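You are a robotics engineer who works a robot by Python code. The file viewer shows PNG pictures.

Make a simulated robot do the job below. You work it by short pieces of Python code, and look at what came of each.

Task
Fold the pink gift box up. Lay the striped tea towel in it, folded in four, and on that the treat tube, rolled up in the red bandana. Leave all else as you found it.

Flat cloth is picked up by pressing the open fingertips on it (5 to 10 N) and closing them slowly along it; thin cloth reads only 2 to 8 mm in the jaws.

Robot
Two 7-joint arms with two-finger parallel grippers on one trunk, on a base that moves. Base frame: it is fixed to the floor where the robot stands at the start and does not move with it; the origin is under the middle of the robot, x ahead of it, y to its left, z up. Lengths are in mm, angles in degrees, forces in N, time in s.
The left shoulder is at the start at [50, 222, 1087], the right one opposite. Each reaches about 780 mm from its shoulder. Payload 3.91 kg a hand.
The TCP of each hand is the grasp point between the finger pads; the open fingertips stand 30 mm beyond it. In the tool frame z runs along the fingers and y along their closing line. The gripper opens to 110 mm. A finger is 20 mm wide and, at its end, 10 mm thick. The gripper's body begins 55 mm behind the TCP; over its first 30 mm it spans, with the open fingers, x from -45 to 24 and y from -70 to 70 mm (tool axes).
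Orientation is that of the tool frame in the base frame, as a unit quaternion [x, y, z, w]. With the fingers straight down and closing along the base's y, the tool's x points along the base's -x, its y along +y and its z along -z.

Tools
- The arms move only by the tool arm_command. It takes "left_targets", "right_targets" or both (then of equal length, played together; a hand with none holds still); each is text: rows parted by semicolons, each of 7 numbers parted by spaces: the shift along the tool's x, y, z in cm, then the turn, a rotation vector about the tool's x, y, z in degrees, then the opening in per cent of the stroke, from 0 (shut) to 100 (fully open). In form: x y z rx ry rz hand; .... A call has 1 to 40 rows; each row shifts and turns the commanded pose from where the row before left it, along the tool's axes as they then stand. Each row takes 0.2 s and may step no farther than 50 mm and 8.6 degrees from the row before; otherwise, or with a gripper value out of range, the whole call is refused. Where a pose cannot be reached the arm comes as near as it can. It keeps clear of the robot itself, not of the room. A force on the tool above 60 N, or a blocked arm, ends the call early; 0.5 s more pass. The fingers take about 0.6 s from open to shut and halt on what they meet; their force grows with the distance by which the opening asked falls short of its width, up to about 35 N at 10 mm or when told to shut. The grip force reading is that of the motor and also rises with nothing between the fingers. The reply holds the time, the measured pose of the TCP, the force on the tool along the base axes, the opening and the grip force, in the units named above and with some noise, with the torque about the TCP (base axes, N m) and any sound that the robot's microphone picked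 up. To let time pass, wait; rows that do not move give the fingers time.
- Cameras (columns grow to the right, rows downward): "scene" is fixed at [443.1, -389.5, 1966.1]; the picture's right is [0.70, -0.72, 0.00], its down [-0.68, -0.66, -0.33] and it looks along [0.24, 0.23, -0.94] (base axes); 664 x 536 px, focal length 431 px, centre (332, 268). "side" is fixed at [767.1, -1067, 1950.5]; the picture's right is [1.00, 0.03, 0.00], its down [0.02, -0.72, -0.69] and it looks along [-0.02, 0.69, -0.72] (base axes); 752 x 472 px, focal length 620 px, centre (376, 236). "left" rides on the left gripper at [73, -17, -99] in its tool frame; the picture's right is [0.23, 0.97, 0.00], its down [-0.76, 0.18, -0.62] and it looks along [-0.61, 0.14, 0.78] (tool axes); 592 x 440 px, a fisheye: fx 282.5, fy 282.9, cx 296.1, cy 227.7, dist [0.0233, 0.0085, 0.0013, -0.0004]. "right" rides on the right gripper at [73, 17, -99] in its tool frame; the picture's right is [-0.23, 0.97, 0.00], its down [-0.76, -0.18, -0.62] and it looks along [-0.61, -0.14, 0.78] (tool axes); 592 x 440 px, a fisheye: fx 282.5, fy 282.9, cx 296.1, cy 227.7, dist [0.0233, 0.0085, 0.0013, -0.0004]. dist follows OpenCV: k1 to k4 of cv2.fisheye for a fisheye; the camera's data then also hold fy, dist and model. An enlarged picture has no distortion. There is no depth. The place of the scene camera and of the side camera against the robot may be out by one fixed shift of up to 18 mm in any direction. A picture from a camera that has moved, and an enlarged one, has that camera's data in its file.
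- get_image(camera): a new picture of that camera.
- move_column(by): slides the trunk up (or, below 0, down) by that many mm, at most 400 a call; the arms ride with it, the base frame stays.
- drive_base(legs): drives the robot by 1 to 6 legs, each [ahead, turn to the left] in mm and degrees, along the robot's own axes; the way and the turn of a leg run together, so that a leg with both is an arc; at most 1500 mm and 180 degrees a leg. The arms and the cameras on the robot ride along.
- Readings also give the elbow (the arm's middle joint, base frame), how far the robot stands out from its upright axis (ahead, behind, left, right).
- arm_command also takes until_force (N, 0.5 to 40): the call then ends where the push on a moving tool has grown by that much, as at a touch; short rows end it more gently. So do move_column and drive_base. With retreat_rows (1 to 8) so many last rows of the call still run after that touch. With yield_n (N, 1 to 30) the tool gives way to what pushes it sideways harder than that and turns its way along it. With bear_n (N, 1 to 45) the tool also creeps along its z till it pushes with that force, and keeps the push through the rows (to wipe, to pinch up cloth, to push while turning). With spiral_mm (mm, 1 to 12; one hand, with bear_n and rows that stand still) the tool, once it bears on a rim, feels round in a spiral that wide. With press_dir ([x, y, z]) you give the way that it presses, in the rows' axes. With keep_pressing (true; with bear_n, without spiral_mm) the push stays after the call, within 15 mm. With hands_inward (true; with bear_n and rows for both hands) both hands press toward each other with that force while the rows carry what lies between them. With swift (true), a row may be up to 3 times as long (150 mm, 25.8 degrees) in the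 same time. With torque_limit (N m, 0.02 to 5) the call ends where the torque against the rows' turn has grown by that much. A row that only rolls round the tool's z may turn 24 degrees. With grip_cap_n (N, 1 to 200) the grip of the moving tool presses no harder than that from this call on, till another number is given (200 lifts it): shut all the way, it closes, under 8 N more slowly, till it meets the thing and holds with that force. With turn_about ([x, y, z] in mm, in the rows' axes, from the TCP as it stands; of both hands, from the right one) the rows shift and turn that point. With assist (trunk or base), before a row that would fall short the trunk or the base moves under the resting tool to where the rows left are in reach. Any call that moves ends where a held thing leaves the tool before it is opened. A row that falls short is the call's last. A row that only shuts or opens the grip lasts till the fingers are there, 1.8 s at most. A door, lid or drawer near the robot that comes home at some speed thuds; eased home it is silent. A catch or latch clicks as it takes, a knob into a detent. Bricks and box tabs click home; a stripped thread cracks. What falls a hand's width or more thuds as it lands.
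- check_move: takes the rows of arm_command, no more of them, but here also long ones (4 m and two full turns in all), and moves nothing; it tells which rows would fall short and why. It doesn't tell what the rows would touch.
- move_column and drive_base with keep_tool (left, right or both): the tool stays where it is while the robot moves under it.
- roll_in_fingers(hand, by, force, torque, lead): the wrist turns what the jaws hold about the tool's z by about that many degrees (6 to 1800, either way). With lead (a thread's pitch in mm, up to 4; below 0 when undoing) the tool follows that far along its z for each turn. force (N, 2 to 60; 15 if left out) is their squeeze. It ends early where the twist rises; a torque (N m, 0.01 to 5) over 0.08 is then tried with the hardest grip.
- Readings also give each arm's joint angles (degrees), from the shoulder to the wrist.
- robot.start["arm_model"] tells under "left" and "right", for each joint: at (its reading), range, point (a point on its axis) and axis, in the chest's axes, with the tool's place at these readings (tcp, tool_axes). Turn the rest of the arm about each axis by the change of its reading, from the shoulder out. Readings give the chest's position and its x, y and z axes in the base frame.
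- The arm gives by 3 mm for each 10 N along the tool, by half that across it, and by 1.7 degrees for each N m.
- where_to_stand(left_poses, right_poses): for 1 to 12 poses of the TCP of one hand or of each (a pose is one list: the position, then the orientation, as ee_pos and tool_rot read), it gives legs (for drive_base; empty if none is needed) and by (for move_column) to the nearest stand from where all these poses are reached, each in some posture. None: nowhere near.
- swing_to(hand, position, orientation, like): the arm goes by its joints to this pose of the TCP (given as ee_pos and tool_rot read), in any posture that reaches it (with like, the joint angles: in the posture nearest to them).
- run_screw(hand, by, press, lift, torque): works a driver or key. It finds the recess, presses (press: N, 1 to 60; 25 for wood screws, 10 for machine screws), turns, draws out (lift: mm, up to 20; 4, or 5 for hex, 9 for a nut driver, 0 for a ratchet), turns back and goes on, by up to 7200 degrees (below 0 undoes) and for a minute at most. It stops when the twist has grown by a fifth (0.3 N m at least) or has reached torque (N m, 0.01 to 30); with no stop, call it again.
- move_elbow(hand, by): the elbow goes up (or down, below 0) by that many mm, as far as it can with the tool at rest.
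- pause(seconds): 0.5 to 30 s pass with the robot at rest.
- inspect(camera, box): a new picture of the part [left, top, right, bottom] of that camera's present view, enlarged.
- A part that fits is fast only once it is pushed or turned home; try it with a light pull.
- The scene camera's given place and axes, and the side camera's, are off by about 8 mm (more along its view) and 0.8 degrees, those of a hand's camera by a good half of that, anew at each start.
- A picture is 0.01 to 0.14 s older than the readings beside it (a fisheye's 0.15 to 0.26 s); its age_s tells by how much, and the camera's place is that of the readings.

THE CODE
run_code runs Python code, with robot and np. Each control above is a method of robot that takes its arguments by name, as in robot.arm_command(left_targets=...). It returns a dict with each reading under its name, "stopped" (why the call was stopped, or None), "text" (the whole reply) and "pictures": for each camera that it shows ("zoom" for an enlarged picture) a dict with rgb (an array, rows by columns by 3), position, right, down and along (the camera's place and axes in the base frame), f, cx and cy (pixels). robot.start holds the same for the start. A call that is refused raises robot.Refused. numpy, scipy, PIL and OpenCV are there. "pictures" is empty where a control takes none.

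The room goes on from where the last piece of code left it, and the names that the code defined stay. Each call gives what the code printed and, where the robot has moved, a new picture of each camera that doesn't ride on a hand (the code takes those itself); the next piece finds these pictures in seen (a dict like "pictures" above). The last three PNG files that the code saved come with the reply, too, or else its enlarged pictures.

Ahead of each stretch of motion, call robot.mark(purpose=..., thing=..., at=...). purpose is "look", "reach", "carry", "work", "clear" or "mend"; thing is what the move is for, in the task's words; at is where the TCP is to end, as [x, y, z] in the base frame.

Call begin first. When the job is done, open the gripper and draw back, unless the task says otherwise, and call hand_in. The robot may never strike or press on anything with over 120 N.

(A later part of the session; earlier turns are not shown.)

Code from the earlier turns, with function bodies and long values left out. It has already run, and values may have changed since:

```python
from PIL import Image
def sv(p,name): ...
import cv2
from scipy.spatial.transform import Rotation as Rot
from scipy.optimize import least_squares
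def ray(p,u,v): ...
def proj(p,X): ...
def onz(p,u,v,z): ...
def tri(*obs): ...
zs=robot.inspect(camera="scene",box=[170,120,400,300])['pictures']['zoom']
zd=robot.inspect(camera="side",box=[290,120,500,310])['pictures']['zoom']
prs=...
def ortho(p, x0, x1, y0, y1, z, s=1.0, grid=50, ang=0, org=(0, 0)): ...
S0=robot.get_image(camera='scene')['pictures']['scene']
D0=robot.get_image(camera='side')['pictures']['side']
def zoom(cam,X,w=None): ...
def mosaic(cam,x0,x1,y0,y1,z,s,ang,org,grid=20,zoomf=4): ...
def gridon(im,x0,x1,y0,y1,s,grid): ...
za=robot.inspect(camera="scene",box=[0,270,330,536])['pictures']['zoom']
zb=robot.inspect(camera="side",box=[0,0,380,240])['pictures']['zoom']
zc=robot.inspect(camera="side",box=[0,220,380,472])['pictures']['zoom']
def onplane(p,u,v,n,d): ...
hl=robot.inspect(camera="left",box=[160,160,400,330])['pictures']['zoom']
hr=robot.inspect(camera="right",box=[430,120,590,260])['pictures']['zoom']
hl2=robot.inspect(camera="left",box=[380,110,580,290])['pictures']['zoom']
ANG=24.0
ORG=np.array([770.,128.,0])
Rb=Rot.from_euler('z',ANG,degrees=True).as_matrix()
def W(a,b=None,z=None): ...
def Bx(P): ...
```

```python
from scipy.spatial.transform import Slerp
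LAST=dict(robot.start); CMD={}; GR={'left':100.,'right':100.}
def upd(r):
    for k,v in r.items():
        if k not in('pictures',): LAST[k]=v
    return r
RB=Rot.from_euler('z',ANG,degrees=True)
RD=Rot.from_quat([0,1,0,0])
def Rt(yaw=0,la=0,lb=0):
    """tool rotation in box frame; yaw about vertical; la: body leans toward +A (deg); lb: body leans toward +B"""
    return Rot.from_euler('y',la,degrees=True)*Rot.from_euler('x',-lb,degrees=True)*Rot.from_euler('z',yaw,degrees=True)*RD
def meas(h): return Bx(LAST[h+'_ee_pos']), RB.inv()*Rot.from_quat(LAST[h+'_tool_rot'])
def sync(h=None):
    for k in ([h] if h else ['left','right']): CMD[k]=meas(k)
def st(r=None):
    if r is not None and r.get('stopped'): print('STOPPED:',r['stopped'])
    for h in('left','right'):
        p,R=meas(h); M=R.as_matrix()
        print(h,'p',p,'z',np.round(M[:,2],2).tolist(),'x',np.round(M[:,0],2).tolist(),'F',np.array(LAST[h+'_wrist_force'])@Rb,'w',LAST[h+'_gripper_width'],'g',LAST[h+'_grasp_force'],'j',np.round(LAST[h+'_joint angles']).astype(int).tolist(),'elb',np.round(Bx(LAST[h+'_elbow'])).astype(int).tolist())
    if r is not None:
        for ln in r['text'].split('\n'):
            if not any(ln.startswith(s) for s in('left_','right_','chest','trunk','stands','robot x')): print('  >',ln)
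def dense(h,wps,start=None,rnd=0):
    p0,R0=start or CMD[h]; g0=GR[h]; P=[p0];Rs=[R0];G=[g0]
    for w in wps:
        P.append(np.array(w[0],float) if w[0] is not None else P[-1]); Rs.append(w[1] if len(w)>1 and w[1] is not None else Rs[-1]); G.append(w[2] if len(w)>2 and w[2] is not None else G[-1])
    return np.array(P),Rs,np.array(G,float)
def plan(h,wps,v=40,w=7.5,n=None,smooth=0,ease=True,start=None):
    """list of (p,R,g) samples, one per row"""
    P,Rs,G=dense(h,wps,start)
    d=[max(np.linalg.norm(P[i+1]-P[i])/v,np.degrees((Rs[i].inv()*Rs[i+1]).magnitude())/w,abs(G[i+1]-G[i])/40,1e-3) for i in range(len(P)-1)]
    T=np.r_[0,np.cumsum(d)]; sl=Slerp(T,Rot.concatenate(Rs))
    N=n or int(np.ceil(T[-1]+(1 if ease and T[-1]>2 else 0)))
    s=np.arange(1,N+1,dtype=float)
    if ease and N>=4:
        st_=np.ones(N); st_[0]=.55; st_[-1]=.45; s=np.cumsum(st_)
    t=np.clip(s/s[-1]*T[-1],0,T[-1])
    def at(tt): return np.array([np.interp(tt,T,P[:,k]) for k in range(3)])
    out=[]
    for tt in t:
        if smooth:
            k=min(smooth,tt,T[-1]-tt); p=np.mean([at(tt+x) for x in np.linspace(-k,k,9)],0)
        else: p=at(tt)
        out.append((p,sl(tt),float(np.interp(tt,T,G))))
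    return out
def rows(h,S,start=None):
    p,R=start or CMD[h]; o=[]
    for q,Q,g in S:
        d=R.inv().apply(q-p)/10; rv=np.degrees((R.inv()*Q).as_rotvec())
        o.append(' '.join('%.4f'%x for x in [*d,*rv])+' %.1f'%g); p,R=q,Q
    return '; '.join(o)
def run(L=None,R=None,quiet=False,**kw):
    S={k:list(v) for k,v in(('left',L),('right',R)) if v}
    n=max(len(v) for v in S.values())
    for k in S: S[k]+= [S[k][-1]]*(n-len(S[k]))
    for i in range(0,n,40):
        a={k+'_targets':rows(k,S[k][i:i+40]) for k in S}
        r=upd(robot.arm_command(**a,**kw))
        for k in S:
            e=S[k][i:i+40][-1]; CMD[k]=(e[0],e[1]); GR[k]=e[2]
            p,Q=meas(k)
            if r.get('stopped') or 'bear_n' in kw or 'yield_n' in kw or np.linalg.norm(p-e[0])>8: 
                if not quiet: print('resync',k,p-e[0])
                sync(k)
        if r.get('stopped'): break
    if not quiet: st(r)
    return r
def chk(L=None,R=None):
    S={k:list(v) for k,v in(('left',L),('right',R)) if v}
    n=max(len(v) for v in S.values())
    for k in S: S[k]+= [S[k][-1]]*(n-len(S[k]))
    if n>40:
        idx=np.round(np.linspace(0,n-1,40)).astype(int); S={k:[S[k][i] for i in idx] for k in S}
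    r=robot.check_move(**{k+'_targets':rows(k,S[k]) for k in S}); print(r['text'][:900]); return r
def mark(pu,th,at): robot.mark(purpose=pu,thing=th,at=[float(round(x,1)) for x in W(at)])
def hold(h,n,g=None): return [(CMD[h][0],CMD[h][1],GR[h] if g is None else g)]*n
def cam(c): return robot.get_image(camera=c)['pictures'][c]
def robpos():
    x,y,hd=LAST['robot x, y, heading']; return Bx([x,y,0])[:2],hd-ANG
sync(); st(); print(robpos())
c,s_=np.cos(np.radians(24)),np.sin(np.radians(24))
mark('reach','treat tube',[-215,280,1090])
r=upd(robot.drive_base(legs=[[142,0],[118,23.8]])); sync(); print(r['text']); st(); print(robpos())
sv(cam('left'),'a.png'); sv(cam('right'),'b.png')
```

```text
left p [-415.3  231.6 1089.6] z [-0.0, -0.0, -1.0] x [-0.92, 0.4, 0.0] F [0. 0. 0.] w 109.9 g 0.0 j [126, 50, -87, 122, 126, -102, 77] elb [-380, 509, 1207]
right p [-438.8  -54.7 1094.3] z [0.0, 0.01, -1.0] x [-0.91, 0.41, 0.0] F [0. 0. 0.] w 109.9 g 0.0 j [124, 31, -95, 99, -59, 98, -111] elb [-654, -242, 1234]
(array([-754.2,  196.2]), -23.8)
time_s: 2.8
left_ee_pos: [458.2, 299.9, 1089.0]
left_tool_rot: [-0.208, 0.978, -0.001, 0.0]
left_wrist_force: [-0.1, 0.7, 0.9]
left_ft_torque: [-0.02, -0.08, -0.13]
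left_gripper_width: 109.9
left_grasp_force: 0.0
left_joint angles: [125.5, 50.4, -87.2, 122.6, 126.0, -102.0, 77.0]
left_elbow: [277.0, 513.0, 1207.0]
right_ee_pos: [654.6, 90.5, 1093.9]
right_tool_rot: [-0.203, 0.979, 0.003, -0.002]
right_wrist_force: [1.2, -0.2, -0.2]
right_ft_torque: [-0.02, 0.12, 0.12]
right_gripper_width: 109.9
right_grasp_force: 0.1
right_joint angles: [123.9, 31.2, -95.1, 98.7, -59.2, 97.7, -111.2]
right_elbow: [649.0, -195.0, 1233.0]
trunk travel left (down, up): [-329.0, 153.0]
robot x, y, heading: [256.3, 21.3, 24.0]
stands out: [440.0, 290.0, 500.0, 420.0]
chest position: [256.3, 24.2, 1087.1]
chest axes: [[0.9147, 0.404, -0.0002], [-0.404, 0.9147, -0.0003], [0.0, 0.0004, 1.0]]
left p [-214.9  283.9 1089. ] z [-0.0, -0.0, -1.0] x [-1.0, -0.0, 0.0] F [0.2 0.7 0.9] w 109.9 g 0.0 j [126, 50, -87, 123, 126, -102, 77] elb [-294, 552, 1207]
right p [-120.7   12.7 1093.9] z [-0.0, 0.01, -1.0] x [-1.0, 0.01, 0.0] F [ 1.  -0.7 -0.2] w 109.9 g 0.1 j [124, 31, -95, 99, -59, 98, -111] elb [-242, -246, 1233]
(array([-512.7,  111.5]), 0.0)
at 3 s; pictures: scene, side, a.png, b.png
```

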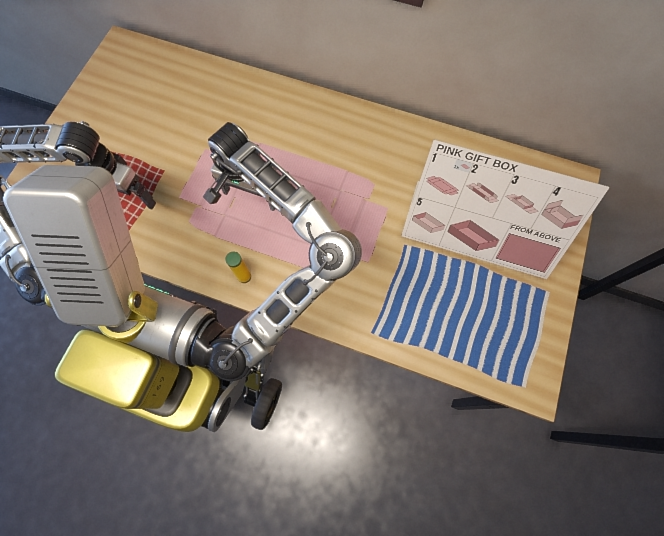

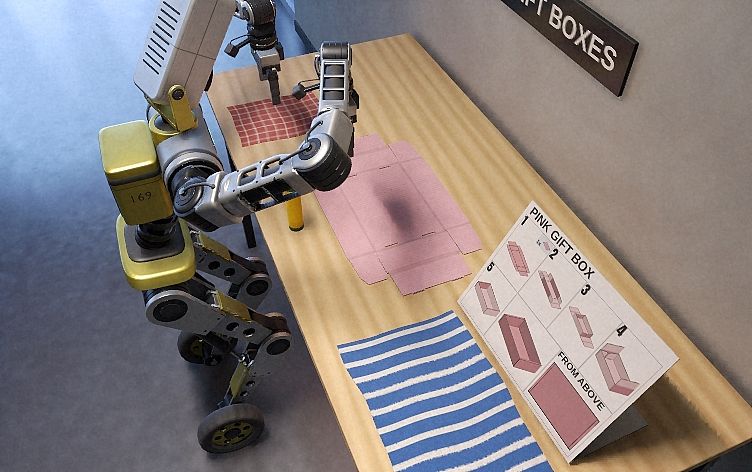

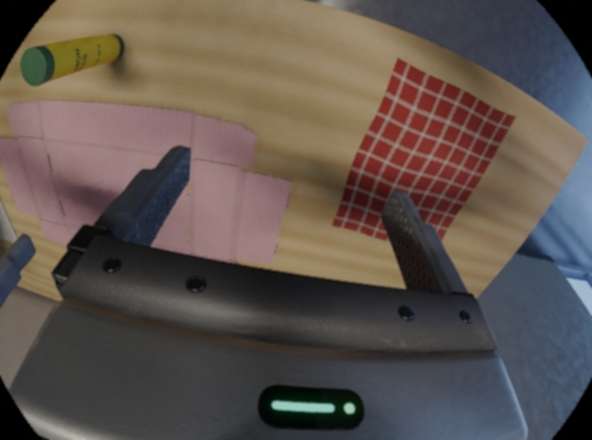

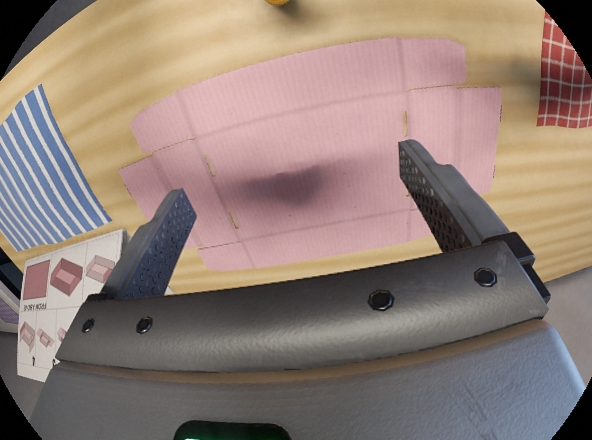

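```python
def hz(c,box):
    p=robot.inspect(camera=c,box=box)['pictures']['zoom']; p['tcp']=(np.array(LAST[c+'_ee_pos'],float),Rot.from_quat(LAST[c+'_tool_rot'])); p['name']=c; return p
def big(p,name,k=2):
    im=cv2.resize(p['rgb'],None,fx=k,fy=k,interpolation=cv2.INTER_CUBIC); Image.fromarray(im).save(name)
R1=hz('right',[110,70,290,280]); R2=hz('right',[360,20,560,220]); L1=hz('left',[130,90,310,270])
big(R1,'a.png');big(R2,'b.png');big(L1,'c.png')
```

```text
at 3 s; pictures: a.png, b.png, c.png
```

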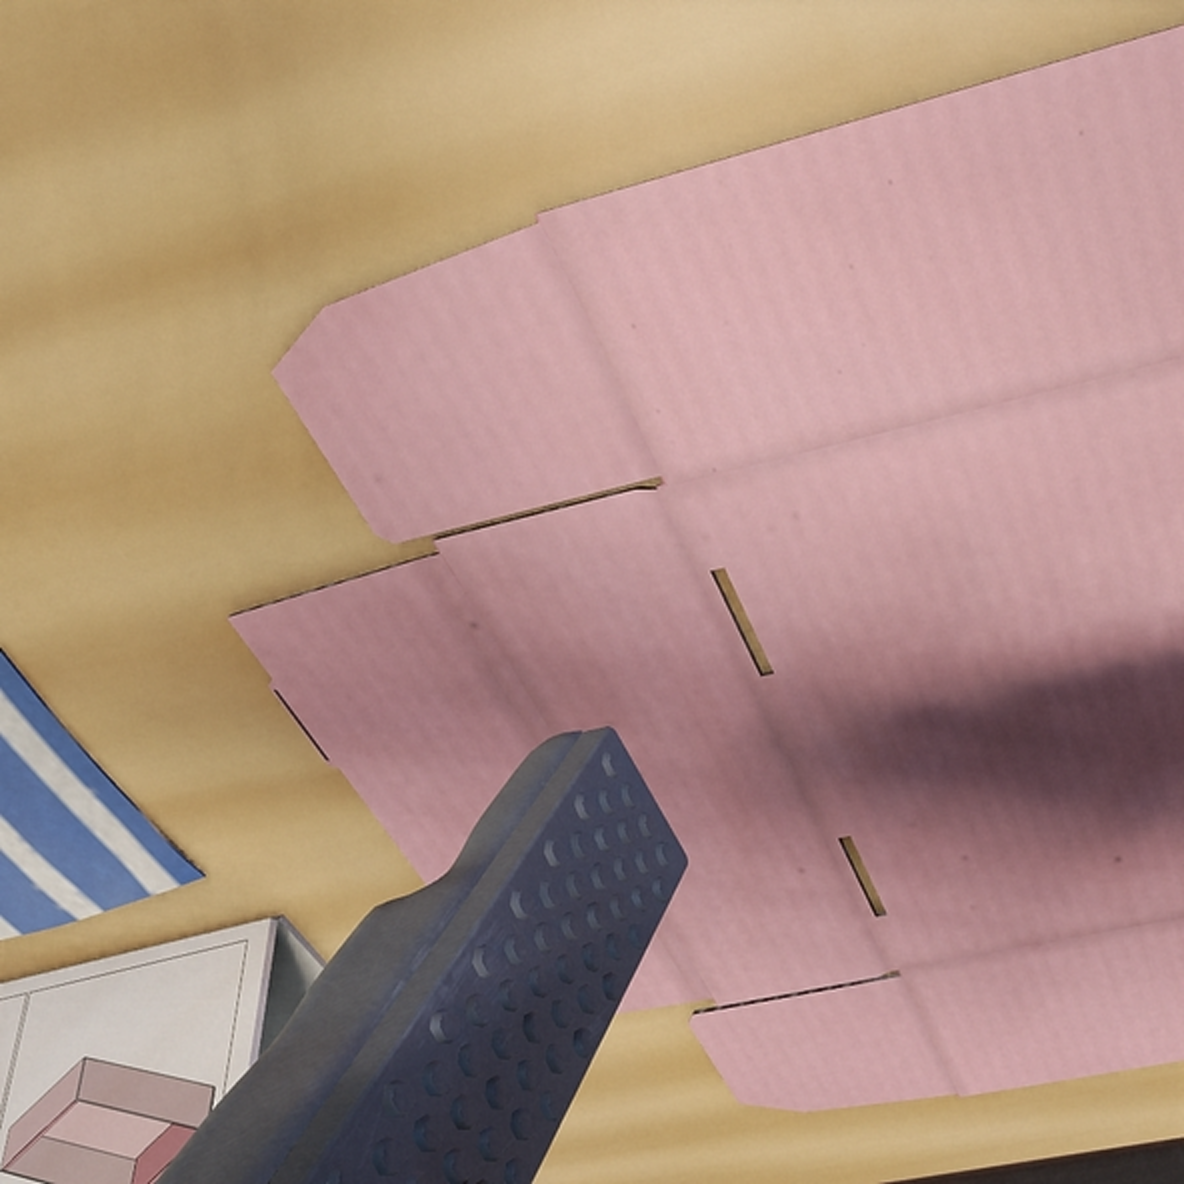

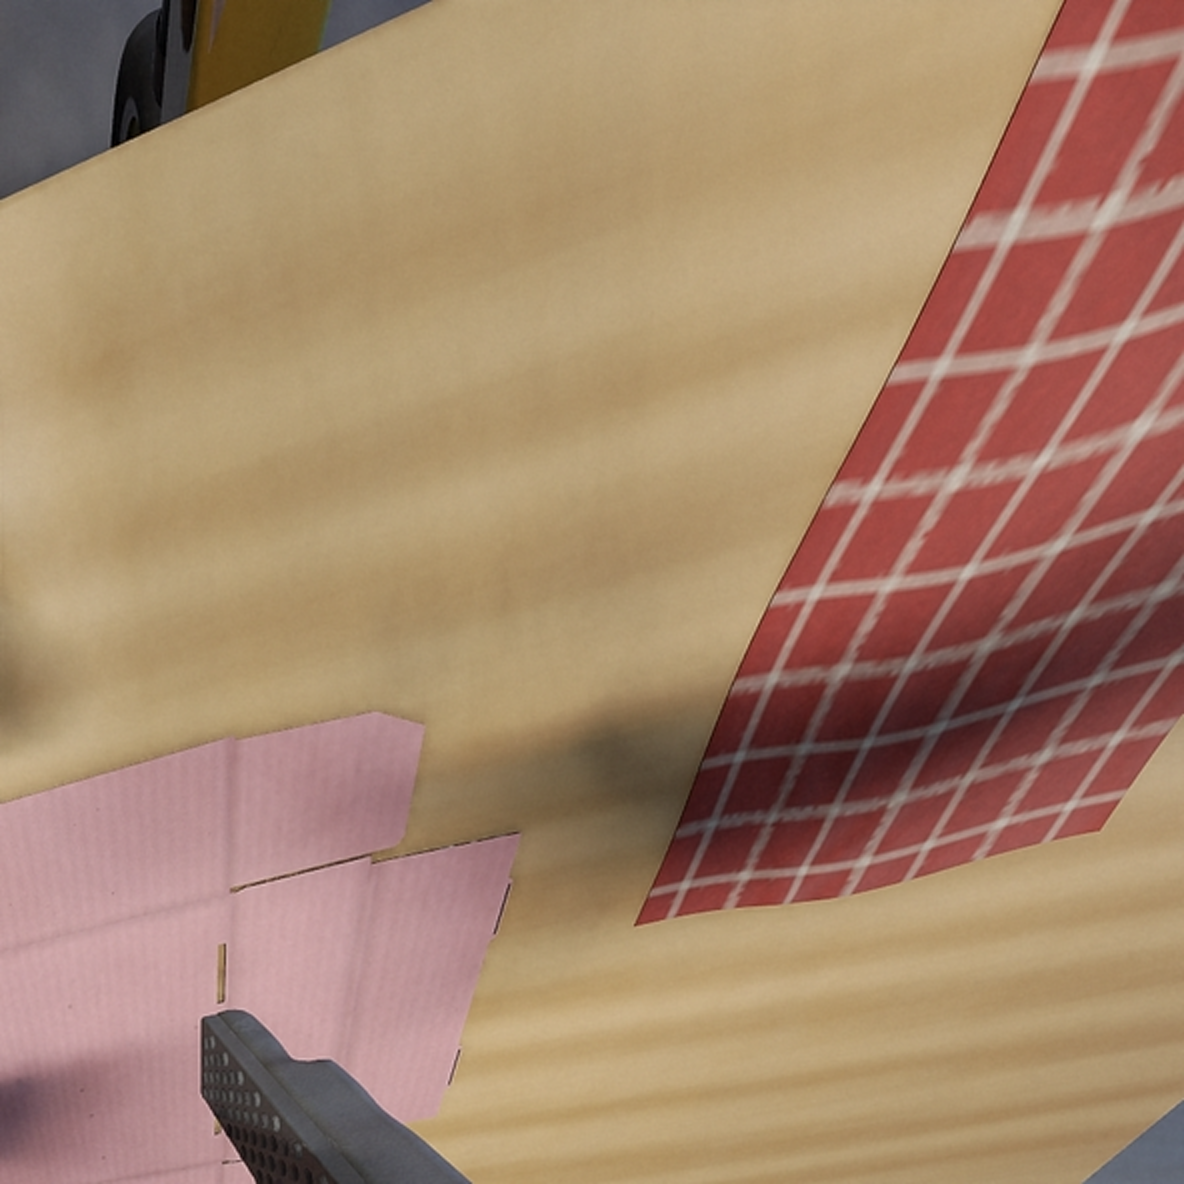

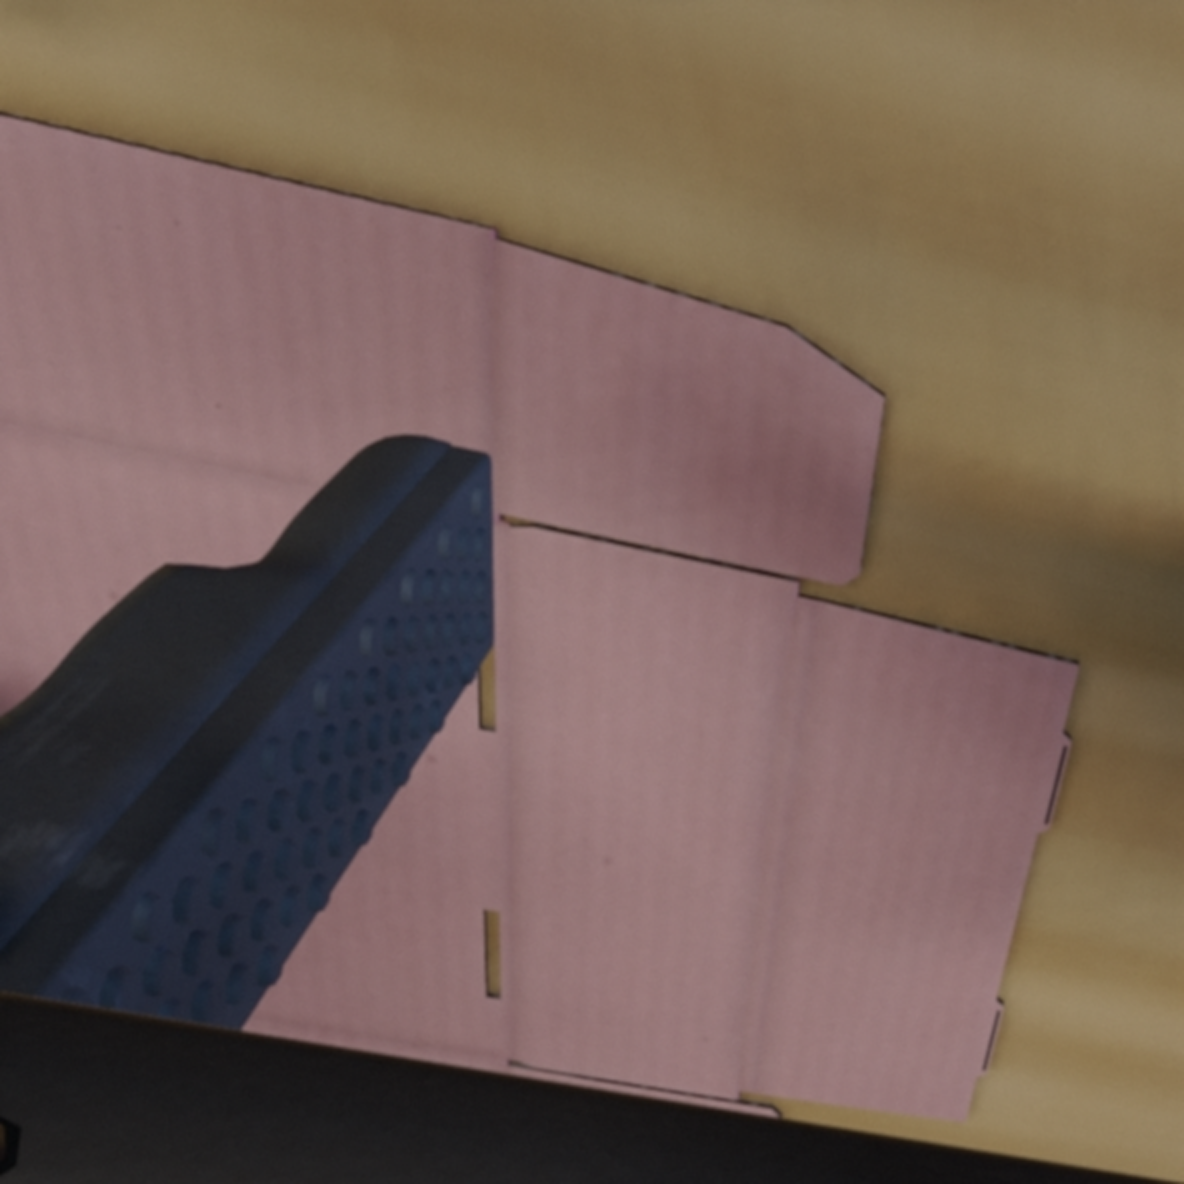

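```python
for p,c in((hl,'left'),(hl2,'left'),(hr,'right')):
    p['name']=c; p['tcp']=(np.array(robot.start[c+'_ee_pos'],float),Rot.from_quat(robot.start[c+'_tool_rot']))
for p in (zs,S0): p['name']='scene'
for p in (zd,D0): p['name']='side'
CAL={k:np.zeros(6) for k in('scene','side','left','right')}
def corr(p,cal=None):
    c=(cal or CAL)[p['name']]; M=np.stack([p['right'],p['down'],p['along']],1).astype(float)
    U,_,Vt=np.linalg.svd(M); M=U@Vt
    q=dict(p); q['position']=np.array(p['position'])+M@c[:3]; M2=M@Rot.from_rotvec(np.radians(c[3:])).as_matrix()
    q['right'],q['down'],q['along']=M2.T; return q
TY={1:(167.5,143.5),2:(160,211),3:(150,234),4:(96,143.5),5:(90,295),6:(51,140)}
h2=lambda u,v:((u+.5)/2,(v+.5)/2)
OB=[]
def add(p,lst,half=False):
    for t,sa,sb,u,v in lst: OB.append((p,t,sa,sb,*(h2(u,v) if half else (u+.5,v+.5))))
add(R1,[(1,-1,-1,537,214),(2,-1,-1,326,306),(3,-1,-1,272,373),(4,-1,-1,662,482),(5,-1,-1,229,617),(6,-1,-1,742.5,622),(6,1,-1,862.5,876),(4,1,-1,899,973),(1,1,-1,961,1097),(2,1,-1,805,1111),(3,1,-1,741,1104),('p',1,-1,611,727),('p',-1,-1,689,862)],True)
add(R2,[(1,-1,1,233,738),(2,-1,1,378,712),(3,-1,1,423,724),(4,-1,1,231,890),(5,-1,1,519,834),(6,-1,1,222,973),(5,1,1,436,1116),('p',1,1,201,1018),('p',-1,1,202,1094)],True)
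add(L1,[(1,-1,1,496,231),(2,-1,1,788,326),(3,-1,1,885,398),(4,-1,1,501,518),(5,-1,1,1078,663),(6,1,1,492,954),(5,1,1,967,1120),(4,1,1,508,1062),('p',1,-1,491,456),('p',-1,-1,494,644)],True)
add(hl,[(5,-1,1,501,335),(3,-1,1,420,291),(1,-1,1,302,292),(2,-1,1,387,286),('p',1,-1,91,60),('p',-1,-1,91,137),('p',1,1,568,165),('p',-1,1,535,228)])
add(hr,[(5,-1,1,426,238),(3,-1,1,319,223),(1,-1,1,172,277),(2,-1,1,276,230),(4,-1,1,188,339),(5,1,1,414,396),(6,-1,1,192,379)])
mp={'slotFarL':(6,1,1),'slotNearL':(6,-1,1),'slotFarR':(6,1,-1),'slotNearR':(6,-1,-1),'cornerNL':(4,-1,1),'cornerFL':(4,1,1),'cornerFR':(4,1,-1),'cornerNR':(4,-1,-1),'endRN':(5,-1,-1),'endRF':(5,1,-1),'endLN':(5,-1,1),'endLF':(5,1,1)}
add(zs,[(*mp[k],*prs[k][0]) for k in mp]); add(zd,[(*mp[k],*prs[k][1]) for k in mp])
def unpack(x):
    cal={k:x[6*i:6*i+6] for i,k in enumerate(('scene','side','left','right'))}
    return cal,x[24:28],x[28:40].reshape(6,2),x[40:43]
def res(x,verbose=False):
    cal,bp,ty,pd=unpack(x); r=[]
    for p,t,sa,sb,u,v in OB:
        q=corr(p,cal)
        if t=='p': X=p['tcp'][0]+p['tcp'][1].apply([sa*pd[0],sb*pd[1],pd[2]]); w=2.5
        else:
            a,b=ty[t-1]*[sa,sb]; th=np.radians(bp[2]); X=W(bp[0]+a*np.cos(th)-b*np.sin(th),bp[1]+a*np.sin(th)+b*np.cos(th),bp[3]); w=1.0
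        e=proj(q,X)-[u,v]; r+=list(e/w)
        if verbose and np.abs(e).max()>1.5: print(p['name'],t,sa,sb,e)
    for k in cal:
        s=(12,12,15,.6,.6,.6) if k in('scene','side') else (2.5,2.5,3,.35,.35,.35); r+=list(cal[k]/s)
    r+=list((ty.ravel()-np.array(list(TY.values())).ravel())/5); r+=list((pd-[10,55,30])/[1,.3,.7])
    return np.array(r)
x0=np.r_[np.zeros(24),-8,10,0,835,np.array(list(TY.values())).ravel(),10,55,30]
sol=least_squares(res,x0); cal,bp,ty,pd=unpack(sol.x); res(sol.x,True)
cov=np.linalg.inv(sol.jac.T@sol.jac); 
print(sol.cost,{k:np.round(v,2).tolist() for k,v in cal.items()},bp,np.sqrt(np.diag(cov))[24:28],ty,pd)
CAL.update(cal)
def tb(*obs):
    X,e=tri(*[(corr(p),u,v) for p,u,v in obs]); return Bx(X),np.round(e,1)
def oz(p,u,v,z): return Bx(onz(corr(p),u,v,z))
print('tube top',tb((zs,183.5,409.5),(zd,118.5,156.5)))
L2=hz('left',[5,15,135,105]); big(L2,'a.png')
```

```text
right p 1 1 [0.7 1.7]
right p -1 1 [-0.4  1.6]
left p 1 -1 [0.7 1.8]
left p -1 -1 [1.8 2.2]
scene 4 -1 -1 [-1.1 -1.8]
scene 5 1 -1 [0.7 1.6]
38.509409974680466 {'scene': [-2.93, -2.64, -1.98, -0.37, -0.16, 0.09], 'side': [0.01, -2.75, -3.16, -0.16, 0.15, -0.19], 'left': [1.47, 2.77, -0.04, 0.26, -0.2, -0.07], 'right': [4.23, 0.99, 9.37, 0.11, -0.41, -0.63]} [  4.5   9.8   0.1 821.4] [1.  0.7 0.1 1.4] [[168.7 145.2]
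 [162.5 212.2]
 [151.2 236.8]
 [ 98.  146.2]
 [ 90.5 298.4]
 [ 51.1 141.7]] [ 9.6 55.3 29.8]
tube top (array([-246.9,   22.5,  968.4]), array([0.3, 0.3]))
at 3 s; pictures: a.png
```

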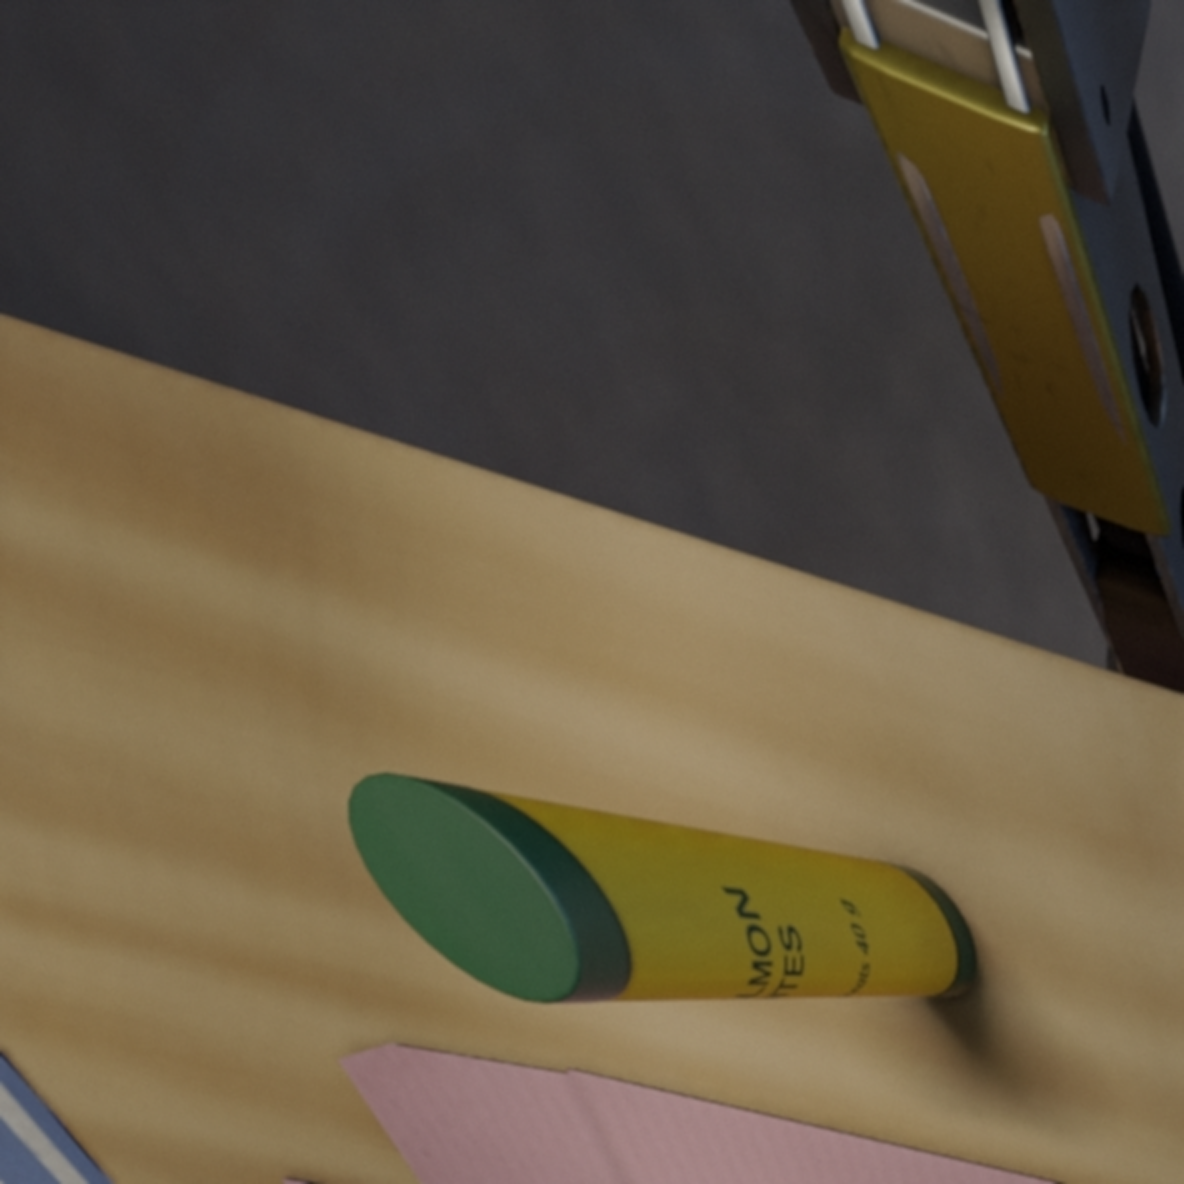

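```python
def res2(x):
    cal,bp,ty,pd=unpack(x); dr=x[43:46]; r=[]
    for p,t,sa,sb,u,v in OB:
        q=corr(p,cal)
        if t=='p': X=p['tcp'][0]+p['tcp'][1].apply([sa*pd[0],sb*pd[1],pd[2]]); w=2.5
        else:
            b2=np.array(bp)
            if p is hl or p is hr: b2[:3]+=dr
            a,b=ty[t-1]*[sa,sb]; th=np.radians(b2[2]); X=W(b2[0]+a*np.cos(th)-b*np.sin(th),b2[1]+a*np.sin(th)+b*np.cos(th),b2[3]); w=1.0
        r+=list((proj(q,X)-[u,v])/w)
    for k in cal:
        s=(12,12,15,.6,.6,.6) if k in('scene','side') else (2.5,2.5,3,.35,.35,.35); r+=list(cal[k]/s)
    r+=list((ty.ravel()-np.array(list(TY.values())).ravel())/5); r+=list((pd-[10,55,30])/[1,.3,.7]); r+=list(dr/[5,5,.4])
    return np.array(r)
s2=least_squares(res2,np.r_[sol.x,0,0,0]); cal2,bp2,ty2,pd2=unpack(s2.x)
print(s2.cost,{k:np.round(v,2).tolist() for k,v in cal2.items()},bp2,ty2.tolist(),pd2,s2.x[43:])
print(tb((zs,183.5,409.5),(zd,118.5,156.5),(L2,232,444)))
print(oz(L2,232,444,968), oz(L2,464,466,818))
L3=hz('left',[320,40,530,250]); big(L3,'a.png')
```

```text
37.63868593819293 {'scene': [-3.99, -2.34, -1.37, -0.36, -0.13, 0.18], 'side': [-1.99, -3.35, -2.31, -0.17, 0.22, -0.11], 'left': [1.61, 2.51, 0.31, 0.16, -0.28, -0.02], 'right': [4.43, 1.02, 9.25, 0.09, -0.47, -0.55]} [  4.4   9.7   0.  821.9] [[168.64738636827795, 145.16854592625273], [162.45757719018292, 212.08587674287352], [151.10558917834004, 236.68425213231112], [98.00679909057399, 146.0788169698854], [90.476924552394, 298.0833889179919], [51.0902366235761, 141.54332583879778]] [ 9.6 55.3 29.8] [ 0.3 -0.5  0.1]
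(array([-246.9,   22.9,  967.8]), array([0.3, 0.4, 0.2]))
[-247.    23.2  968. ] [-246.2   24.8  818. ]
at 3 s; pictures: a.png
```

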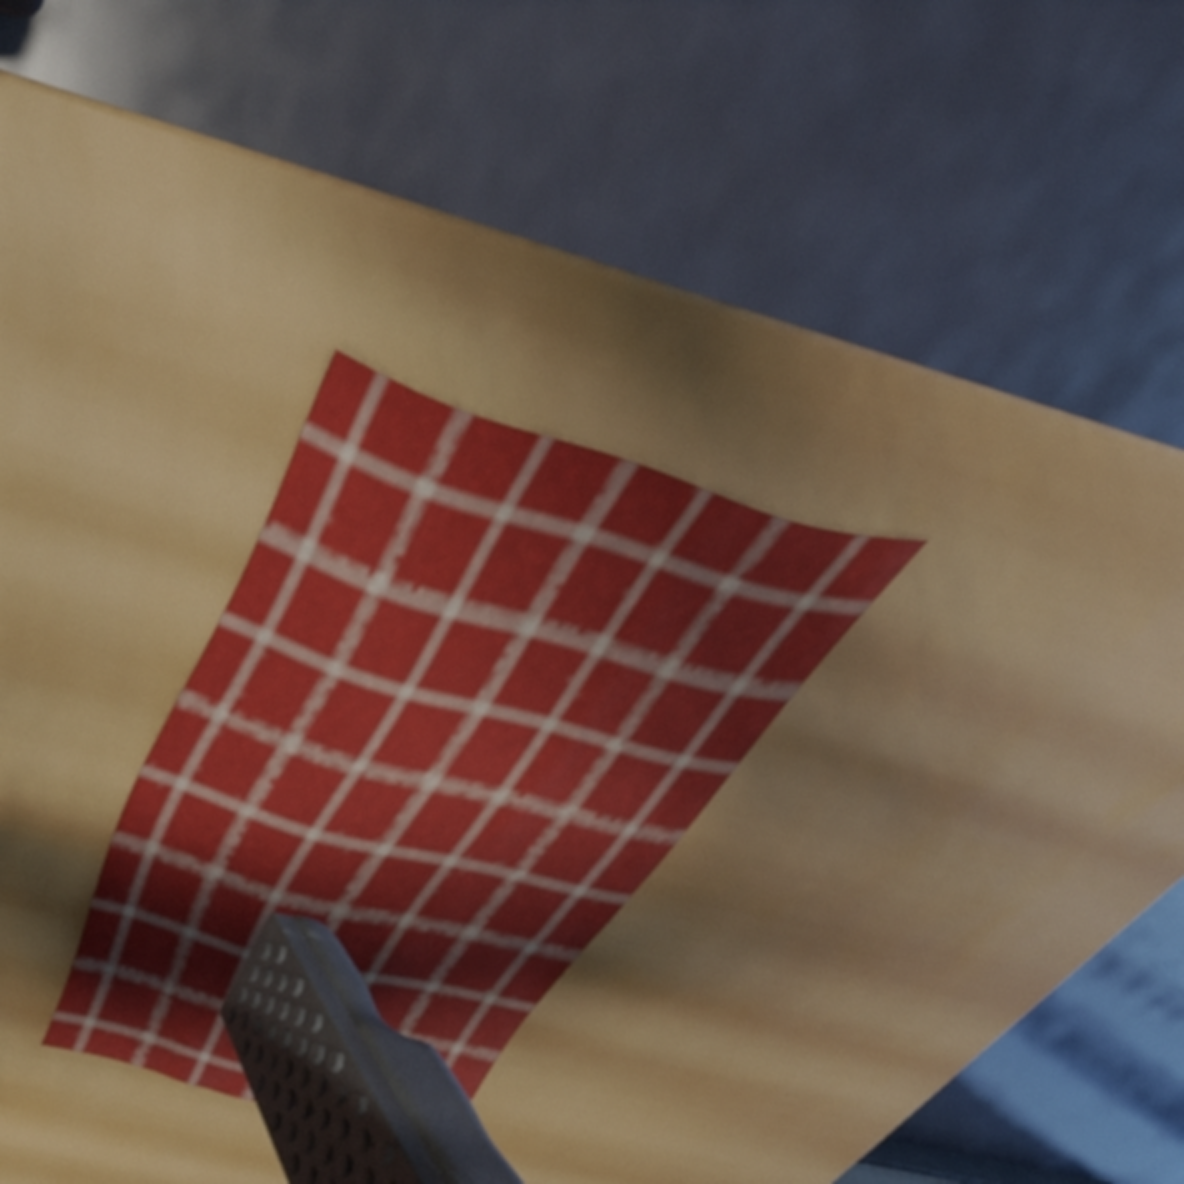

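```python
ZT=819.
for nm,q in [('NR',(336,350)),('NL',(927,541)),('FR',(43,1044)),('edge',(0,72)),('edge',(1183,450))]: print(nm,oz(L3,*h2(*q),ZT+1))
print('FL',oz(R2,*h2(1102,829),ZT+1),oz(R2,*h2(635,926),ZT+1))
print('dia',np.linalg.norm(oz(zs,160.5,409.5,968)-oz(zs,206,409.5,968)))
tube=np.array([-247,23,ZT+82]); Rg=Rt(-90,0,55); zt=Rg.as_matrix()[:,2]
pg=tube-18*zt; pre=pg-75*zt
Rp=Rt(-90,0,-35); zp_=Rp.as_matrix()[:,2]
put=np.array([-197,502+7,ZT+20])-18*zp_
S1=plan('left',[(pre+[0,20,25],Rg,80),(pre,Rg,80)],smooth=.5)
S2=plan('left',[(pg,Rg,80)],v=25,start=(pre,Rg))
S3=plan('left',[(pg+[5,10,50],Rg),(put+[0,0,50],Rp),(put,Rp)],start=(pg,Rg))
print(len(S1),len(S2),len(S3))
chk(L=S1+S2+S3);
```

```text
NR [-297.1  397.2  820. ]
NL [-294.4  616.8  820. ]
FR [-19.1 392.5 820. ]
edge [-332.2  280.2  820. ]
edge [-335.   674.1  820. ]
FL [-15.2 614.3 820. ] [-18.2 391.6 820. ]
dia 39.07855009254981
16 5 16
left hand would fall short: row 9, 10, 11 (row 9: joint 4 at its end (1 is at the shoulder); short by 5.0 mm and 2.0 degrees; another posture of the arm reaches the last pose; with assist the robot looks for a place from which the rows are in reach)
at 3 s; pictures: scene, side
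```

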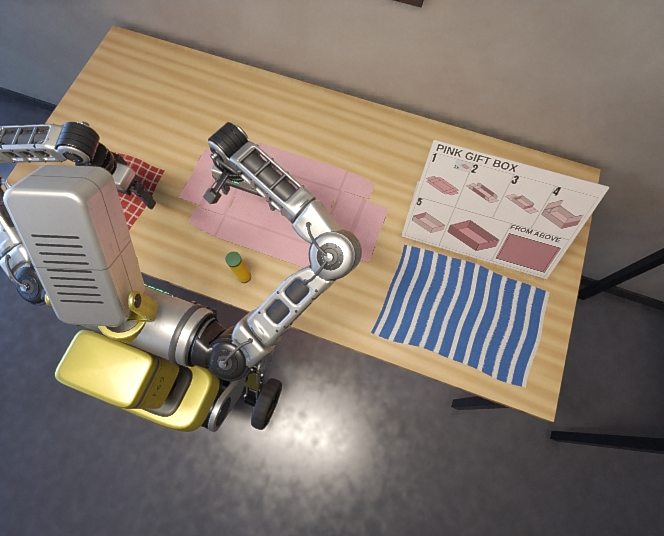

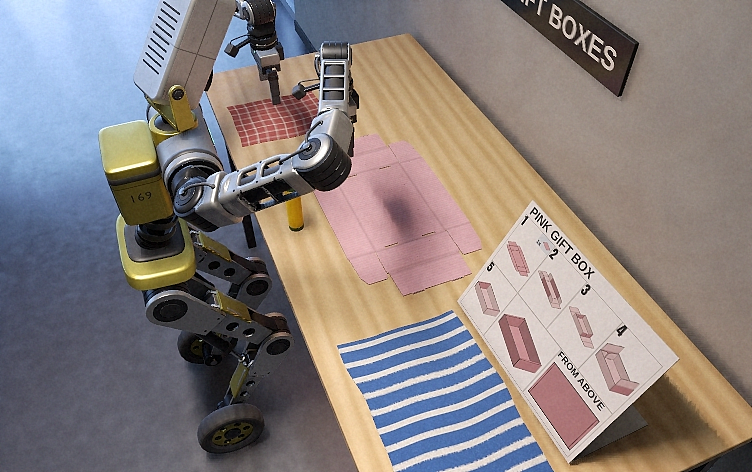

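```python
def eul(R):
    z=R.as_matrix()[:,2]; u=-z
    lb=np.degrees(np.arcsin(u[1])); la=np.degrees(np.arctan2(u[0],u[2]))
    Q=(Rot.from_euler('y',la,degrees=True)*Rot.from_euler('x',-lb,degrees=True)).inv()*R*RD.inv()
    return np.array([Q.as_euler('zyx',degrees=True)[0],la,lb])
def ep(h,wps,start=None,k=6,**kw):
    """waypoints (pos,(yaw,la,lb),g), turned by those three angles"""
    p,R=start or CMD[h]; e=eul(R); g=GR[h]; out=[]
    for w in wps:
        q=np.array(w[0],float) if w[0] is not None else p; f=np.array(w[1],float) if len(w)>1 and w[1] is not None else e; gg=w[2] if len(w)>2 and w[2] is not None else g
        for t in np.arange(1,k+1)/k: out.append((p+(q-p)*t,Rt(*(e+(f-e)*t)),g+(gg-g)*t))
        p,e,g=q,f,gg
    return plan(h,out,start=start,**kw)
put=np.array([-198,505+7,ZT+21])-18*zp_
S1=ep('left',[(pre+[10,25,40],(-75,0,46),85),(pre,(-90,0,55),80)],smooth=.7)
S2=plan('left',[(pg,Rg,80)],v=25,start=(pre,Rg))
S3=ep('left',[(pg+[8,15,45],(-90,0,48)),(put+[0,-15,55],(-90,0,-30)),(put,(-90,0,-35))],start=(pg,Rg),smooth=.7)
print(len(S1),len(S2),len(S3))
chk(L=S1+S2+S3);
```

```text
16 5 15
every row is in reach
at 3 s; pictures: scene, side
```

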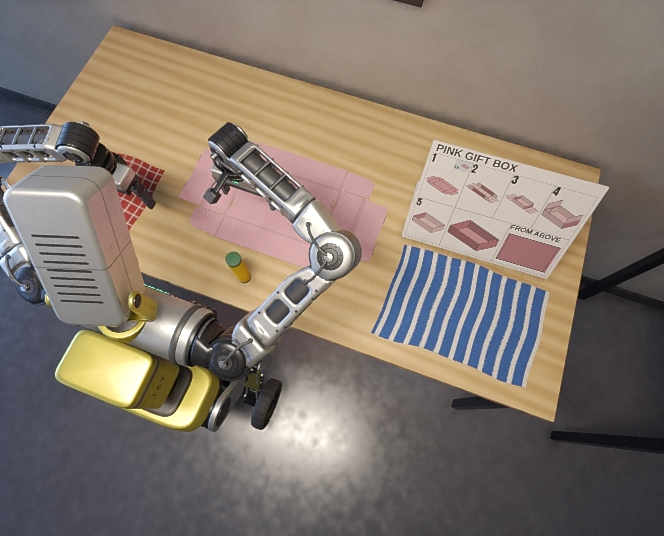

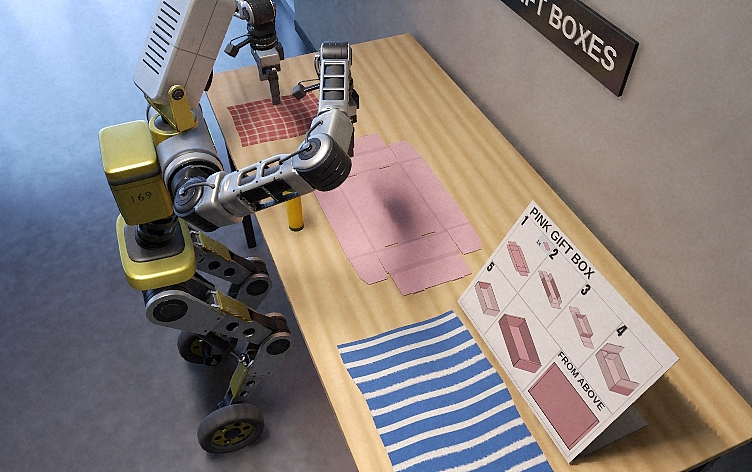

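```python
mark('reach','treat tube',pg)
r=run(L=S1)
pl=cam('left'); pl['name']='left'
im=pl['rgb'].copy(); q=corr(pl)
for z in (ZT,ZT+82,968):
    for d in(-18.5,18.5):
        u,v=proj(q,W(-247+d,23,z)); cv2.circle(im,(int(u),int(v)),2,(255,0,0),-1)
Image.fromarray(cv2.resize(im,None,fx=1.5,fy=1.5)).save('a.png')
```

```text
left p [-247.1   99.4  954.6] z [-0.0, -0.82, -0.57] x [0.01, 0.57, -0.82] F [-1.3  0.3  0.6] w 89.0 g 0.1 j [82, 48, -88, 142, 79, -37, 6] elb [-249, 543, 1058]
right p [-120.4   12.6 1094.2] z [-0.0, 0.01, -1.0] x [-1.0, 0.01, 0.0] F [ 1.1 -1.4  0. ] w 109.9 g 0.0 j [124, 31, -95, 99, -59, 98, -111] elb [-242, -246, 1233]
  > time_s: 6.5
  > left joints allow a turn about the tool's z of: [350.0, -170.0]
at 6 s; pictures: scene, side, a.png
```

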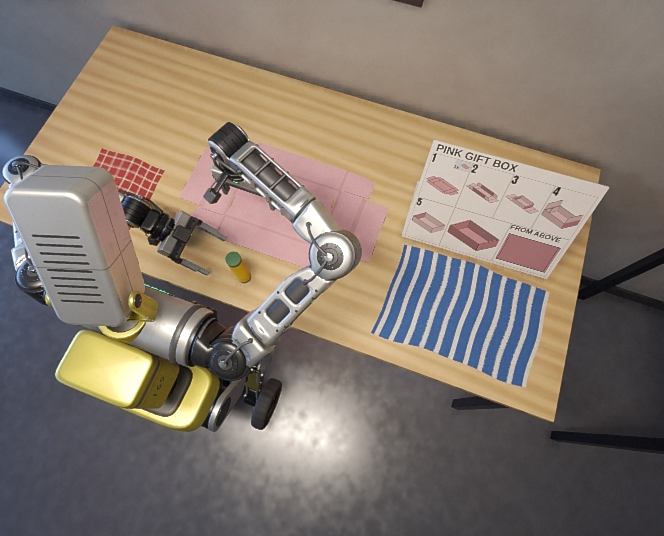

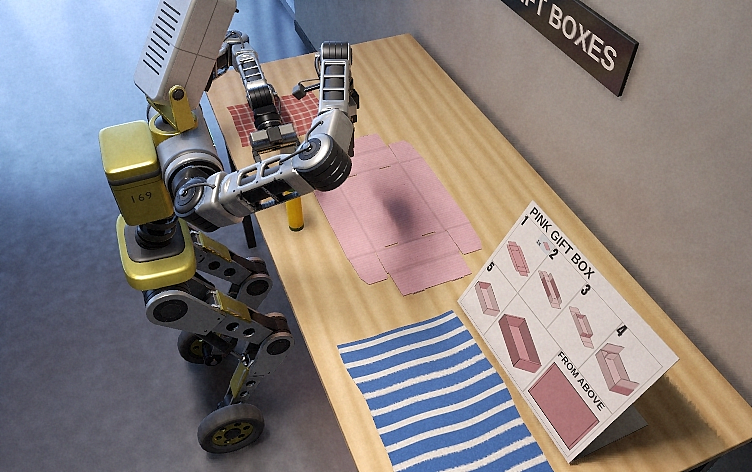

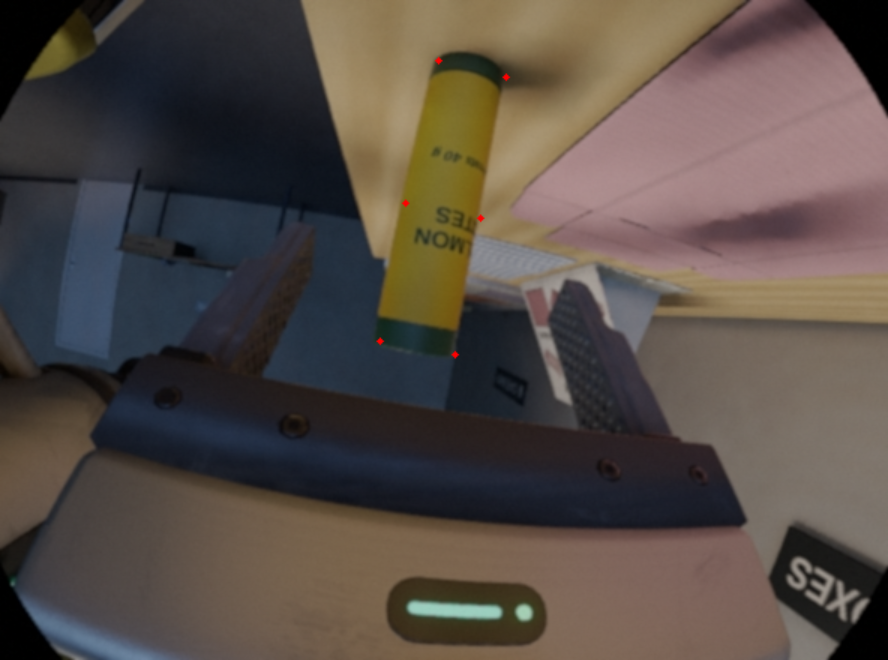

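```python
S2=plan('left',[(pg,Rg,55)],v=25)
r=run(L=S2+[(pg,Rg,0)],grip_cap_n=10)
if 30<LAST['left_gripper_width']<42:
    put=np.array([-198,497.5,ZT+21])-18*zp_
    S3=ep('left',[(pg+[8,15,45],(-90,0,48)),(put+[0,-15,55],(-90,0,-30)),(put+[0,0,9],(-90,0,-35))],smooth=.7)
    SR=hold('right',3)+ep('right',[([4.5,-65,ZT+3+30+14],(0,0,0),90)],n=len(S3)-3)
    chk(L=S3,R=SR)
    mark('carry','treat tube',put)
    r=run(L=S3,R=SR)
    sv(cam('left'),'a.png'); sv(cam('right'),'b.png')
```

```text
left p [-246.4   37.6  911.5] z [0.0, -0.82, -0.58] x [0.0, 0.58, -0.82] F [-0.5  1.4  0.7] w 38.9 g 8.7 j [74, 33, -91, 134, 59, -39, 18] elb [-209, 479, 1013]
right p [-120.4   12.5 1093.9] z [-0.0, 0.01, -1.0] x [-1.0, 0.01, 0.0] F [ 1.2 -1.4  0. ] w 109.9 g 0.1 j [124, 31, -95, 99, -59, 98, -111] elb [-241, -246, 1233]
  > time_s: 10.3
  > left joints allow a turn about the tool's z of: [340.0, -190.0]
every row is in reach
left p [-197.9  487.3  863.8] z [-0.0, 0.57, -0.82] x [0.0, 0.82, 0.57] F [-0.8 -0.2  0.2] w 38.9 g 8.4 j [95, 72, -112, 132, 63, -107, -30] elb [-351, 614, 1090]
right p [  5.  -65.2 865.7] z [0.0, 0.0, -1.0] x [-1.0, -0.0, -0.0] F [-0.2 -0.5  0.5] w 98.6 g 0.1 j [98, 33, -108, 82, -82, 77, -133] elb [-204, -256, 1116]
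  > time_s: 13.9
  > left joints allow a turn about the tool's z of: [140.0, -200.0]
  > right joints allow a turn about the tool's z of: [310.0, -30.0]
at 14 s; pictures: scene, side, a.png, b.png
```

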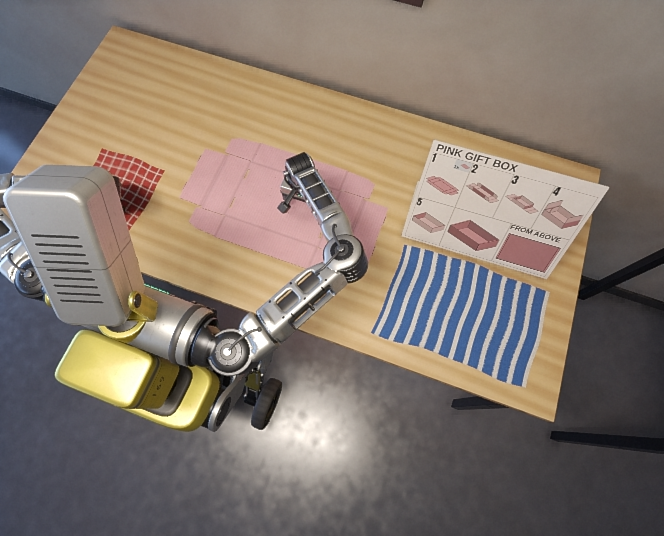

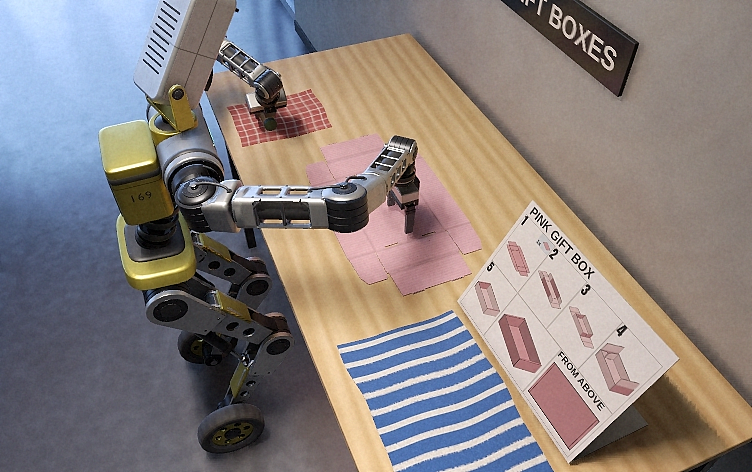

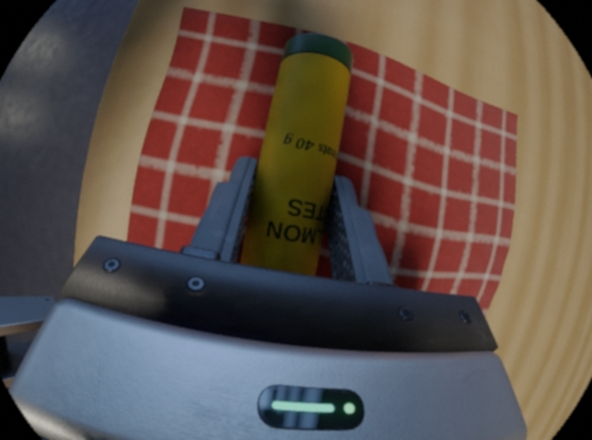

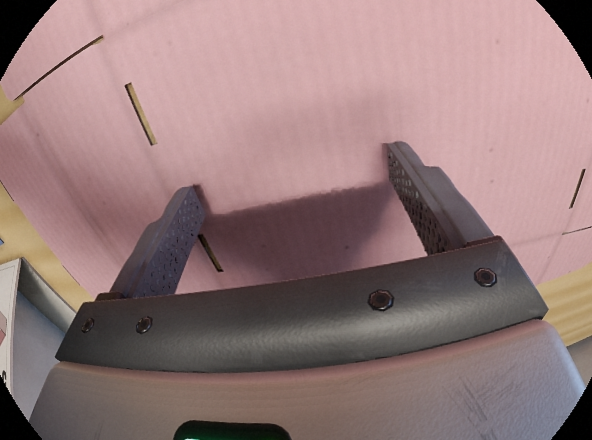

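```python
pr=cam('right'); pr['name']='right'
Rz=hz('right',[10,20,240,280]); big(Rz,'a.png',2)
mark('reach','pink gift box',[4.5,-65,ZT+33])
r=run(R=plan('right',[([4.5,-65,ZT+33-6],None)],v=3,ease=False),until_force=6)
```

```text
resync right [ 0.8 -0.4  7. ]
STOPPED: stopped in row 7 (right hand): the force on the tool changed by as much as was asked; the commanded pose now lies on the row's line, as far along as the tool got
left p [-198.   487.1  864.1] z [-0.0, 0.57, -0.82] x [0.0, 0.82, 0.57] F [-0.8 -0.2  0.7] w 38.9 g 8.3 j [95, 72, -112, 132, 63, -107, -30] elb [-351, 614, 1090]
right p [  5.3 -65.4 853. ] z [0.0, 0.0, -1.0] x [-1.0, 0.0, -0.0] F [ 1.2 -0.9  1.6] w 98.4 g 0.0 j [96, 33, -108, 81, -83, 76, -133] elb [-203, -255, 1109]
  > time_s: 15.9
  > right joints allow a turn about the tool's z of: [310.0, -30.0]
  > stopped in row 7 (right hand): the force on the tool changed by as much as was asked; the commanded pose now lies on the row's line, as far along as the tool got
at 16 s; pictures: scene, side, a.png
```

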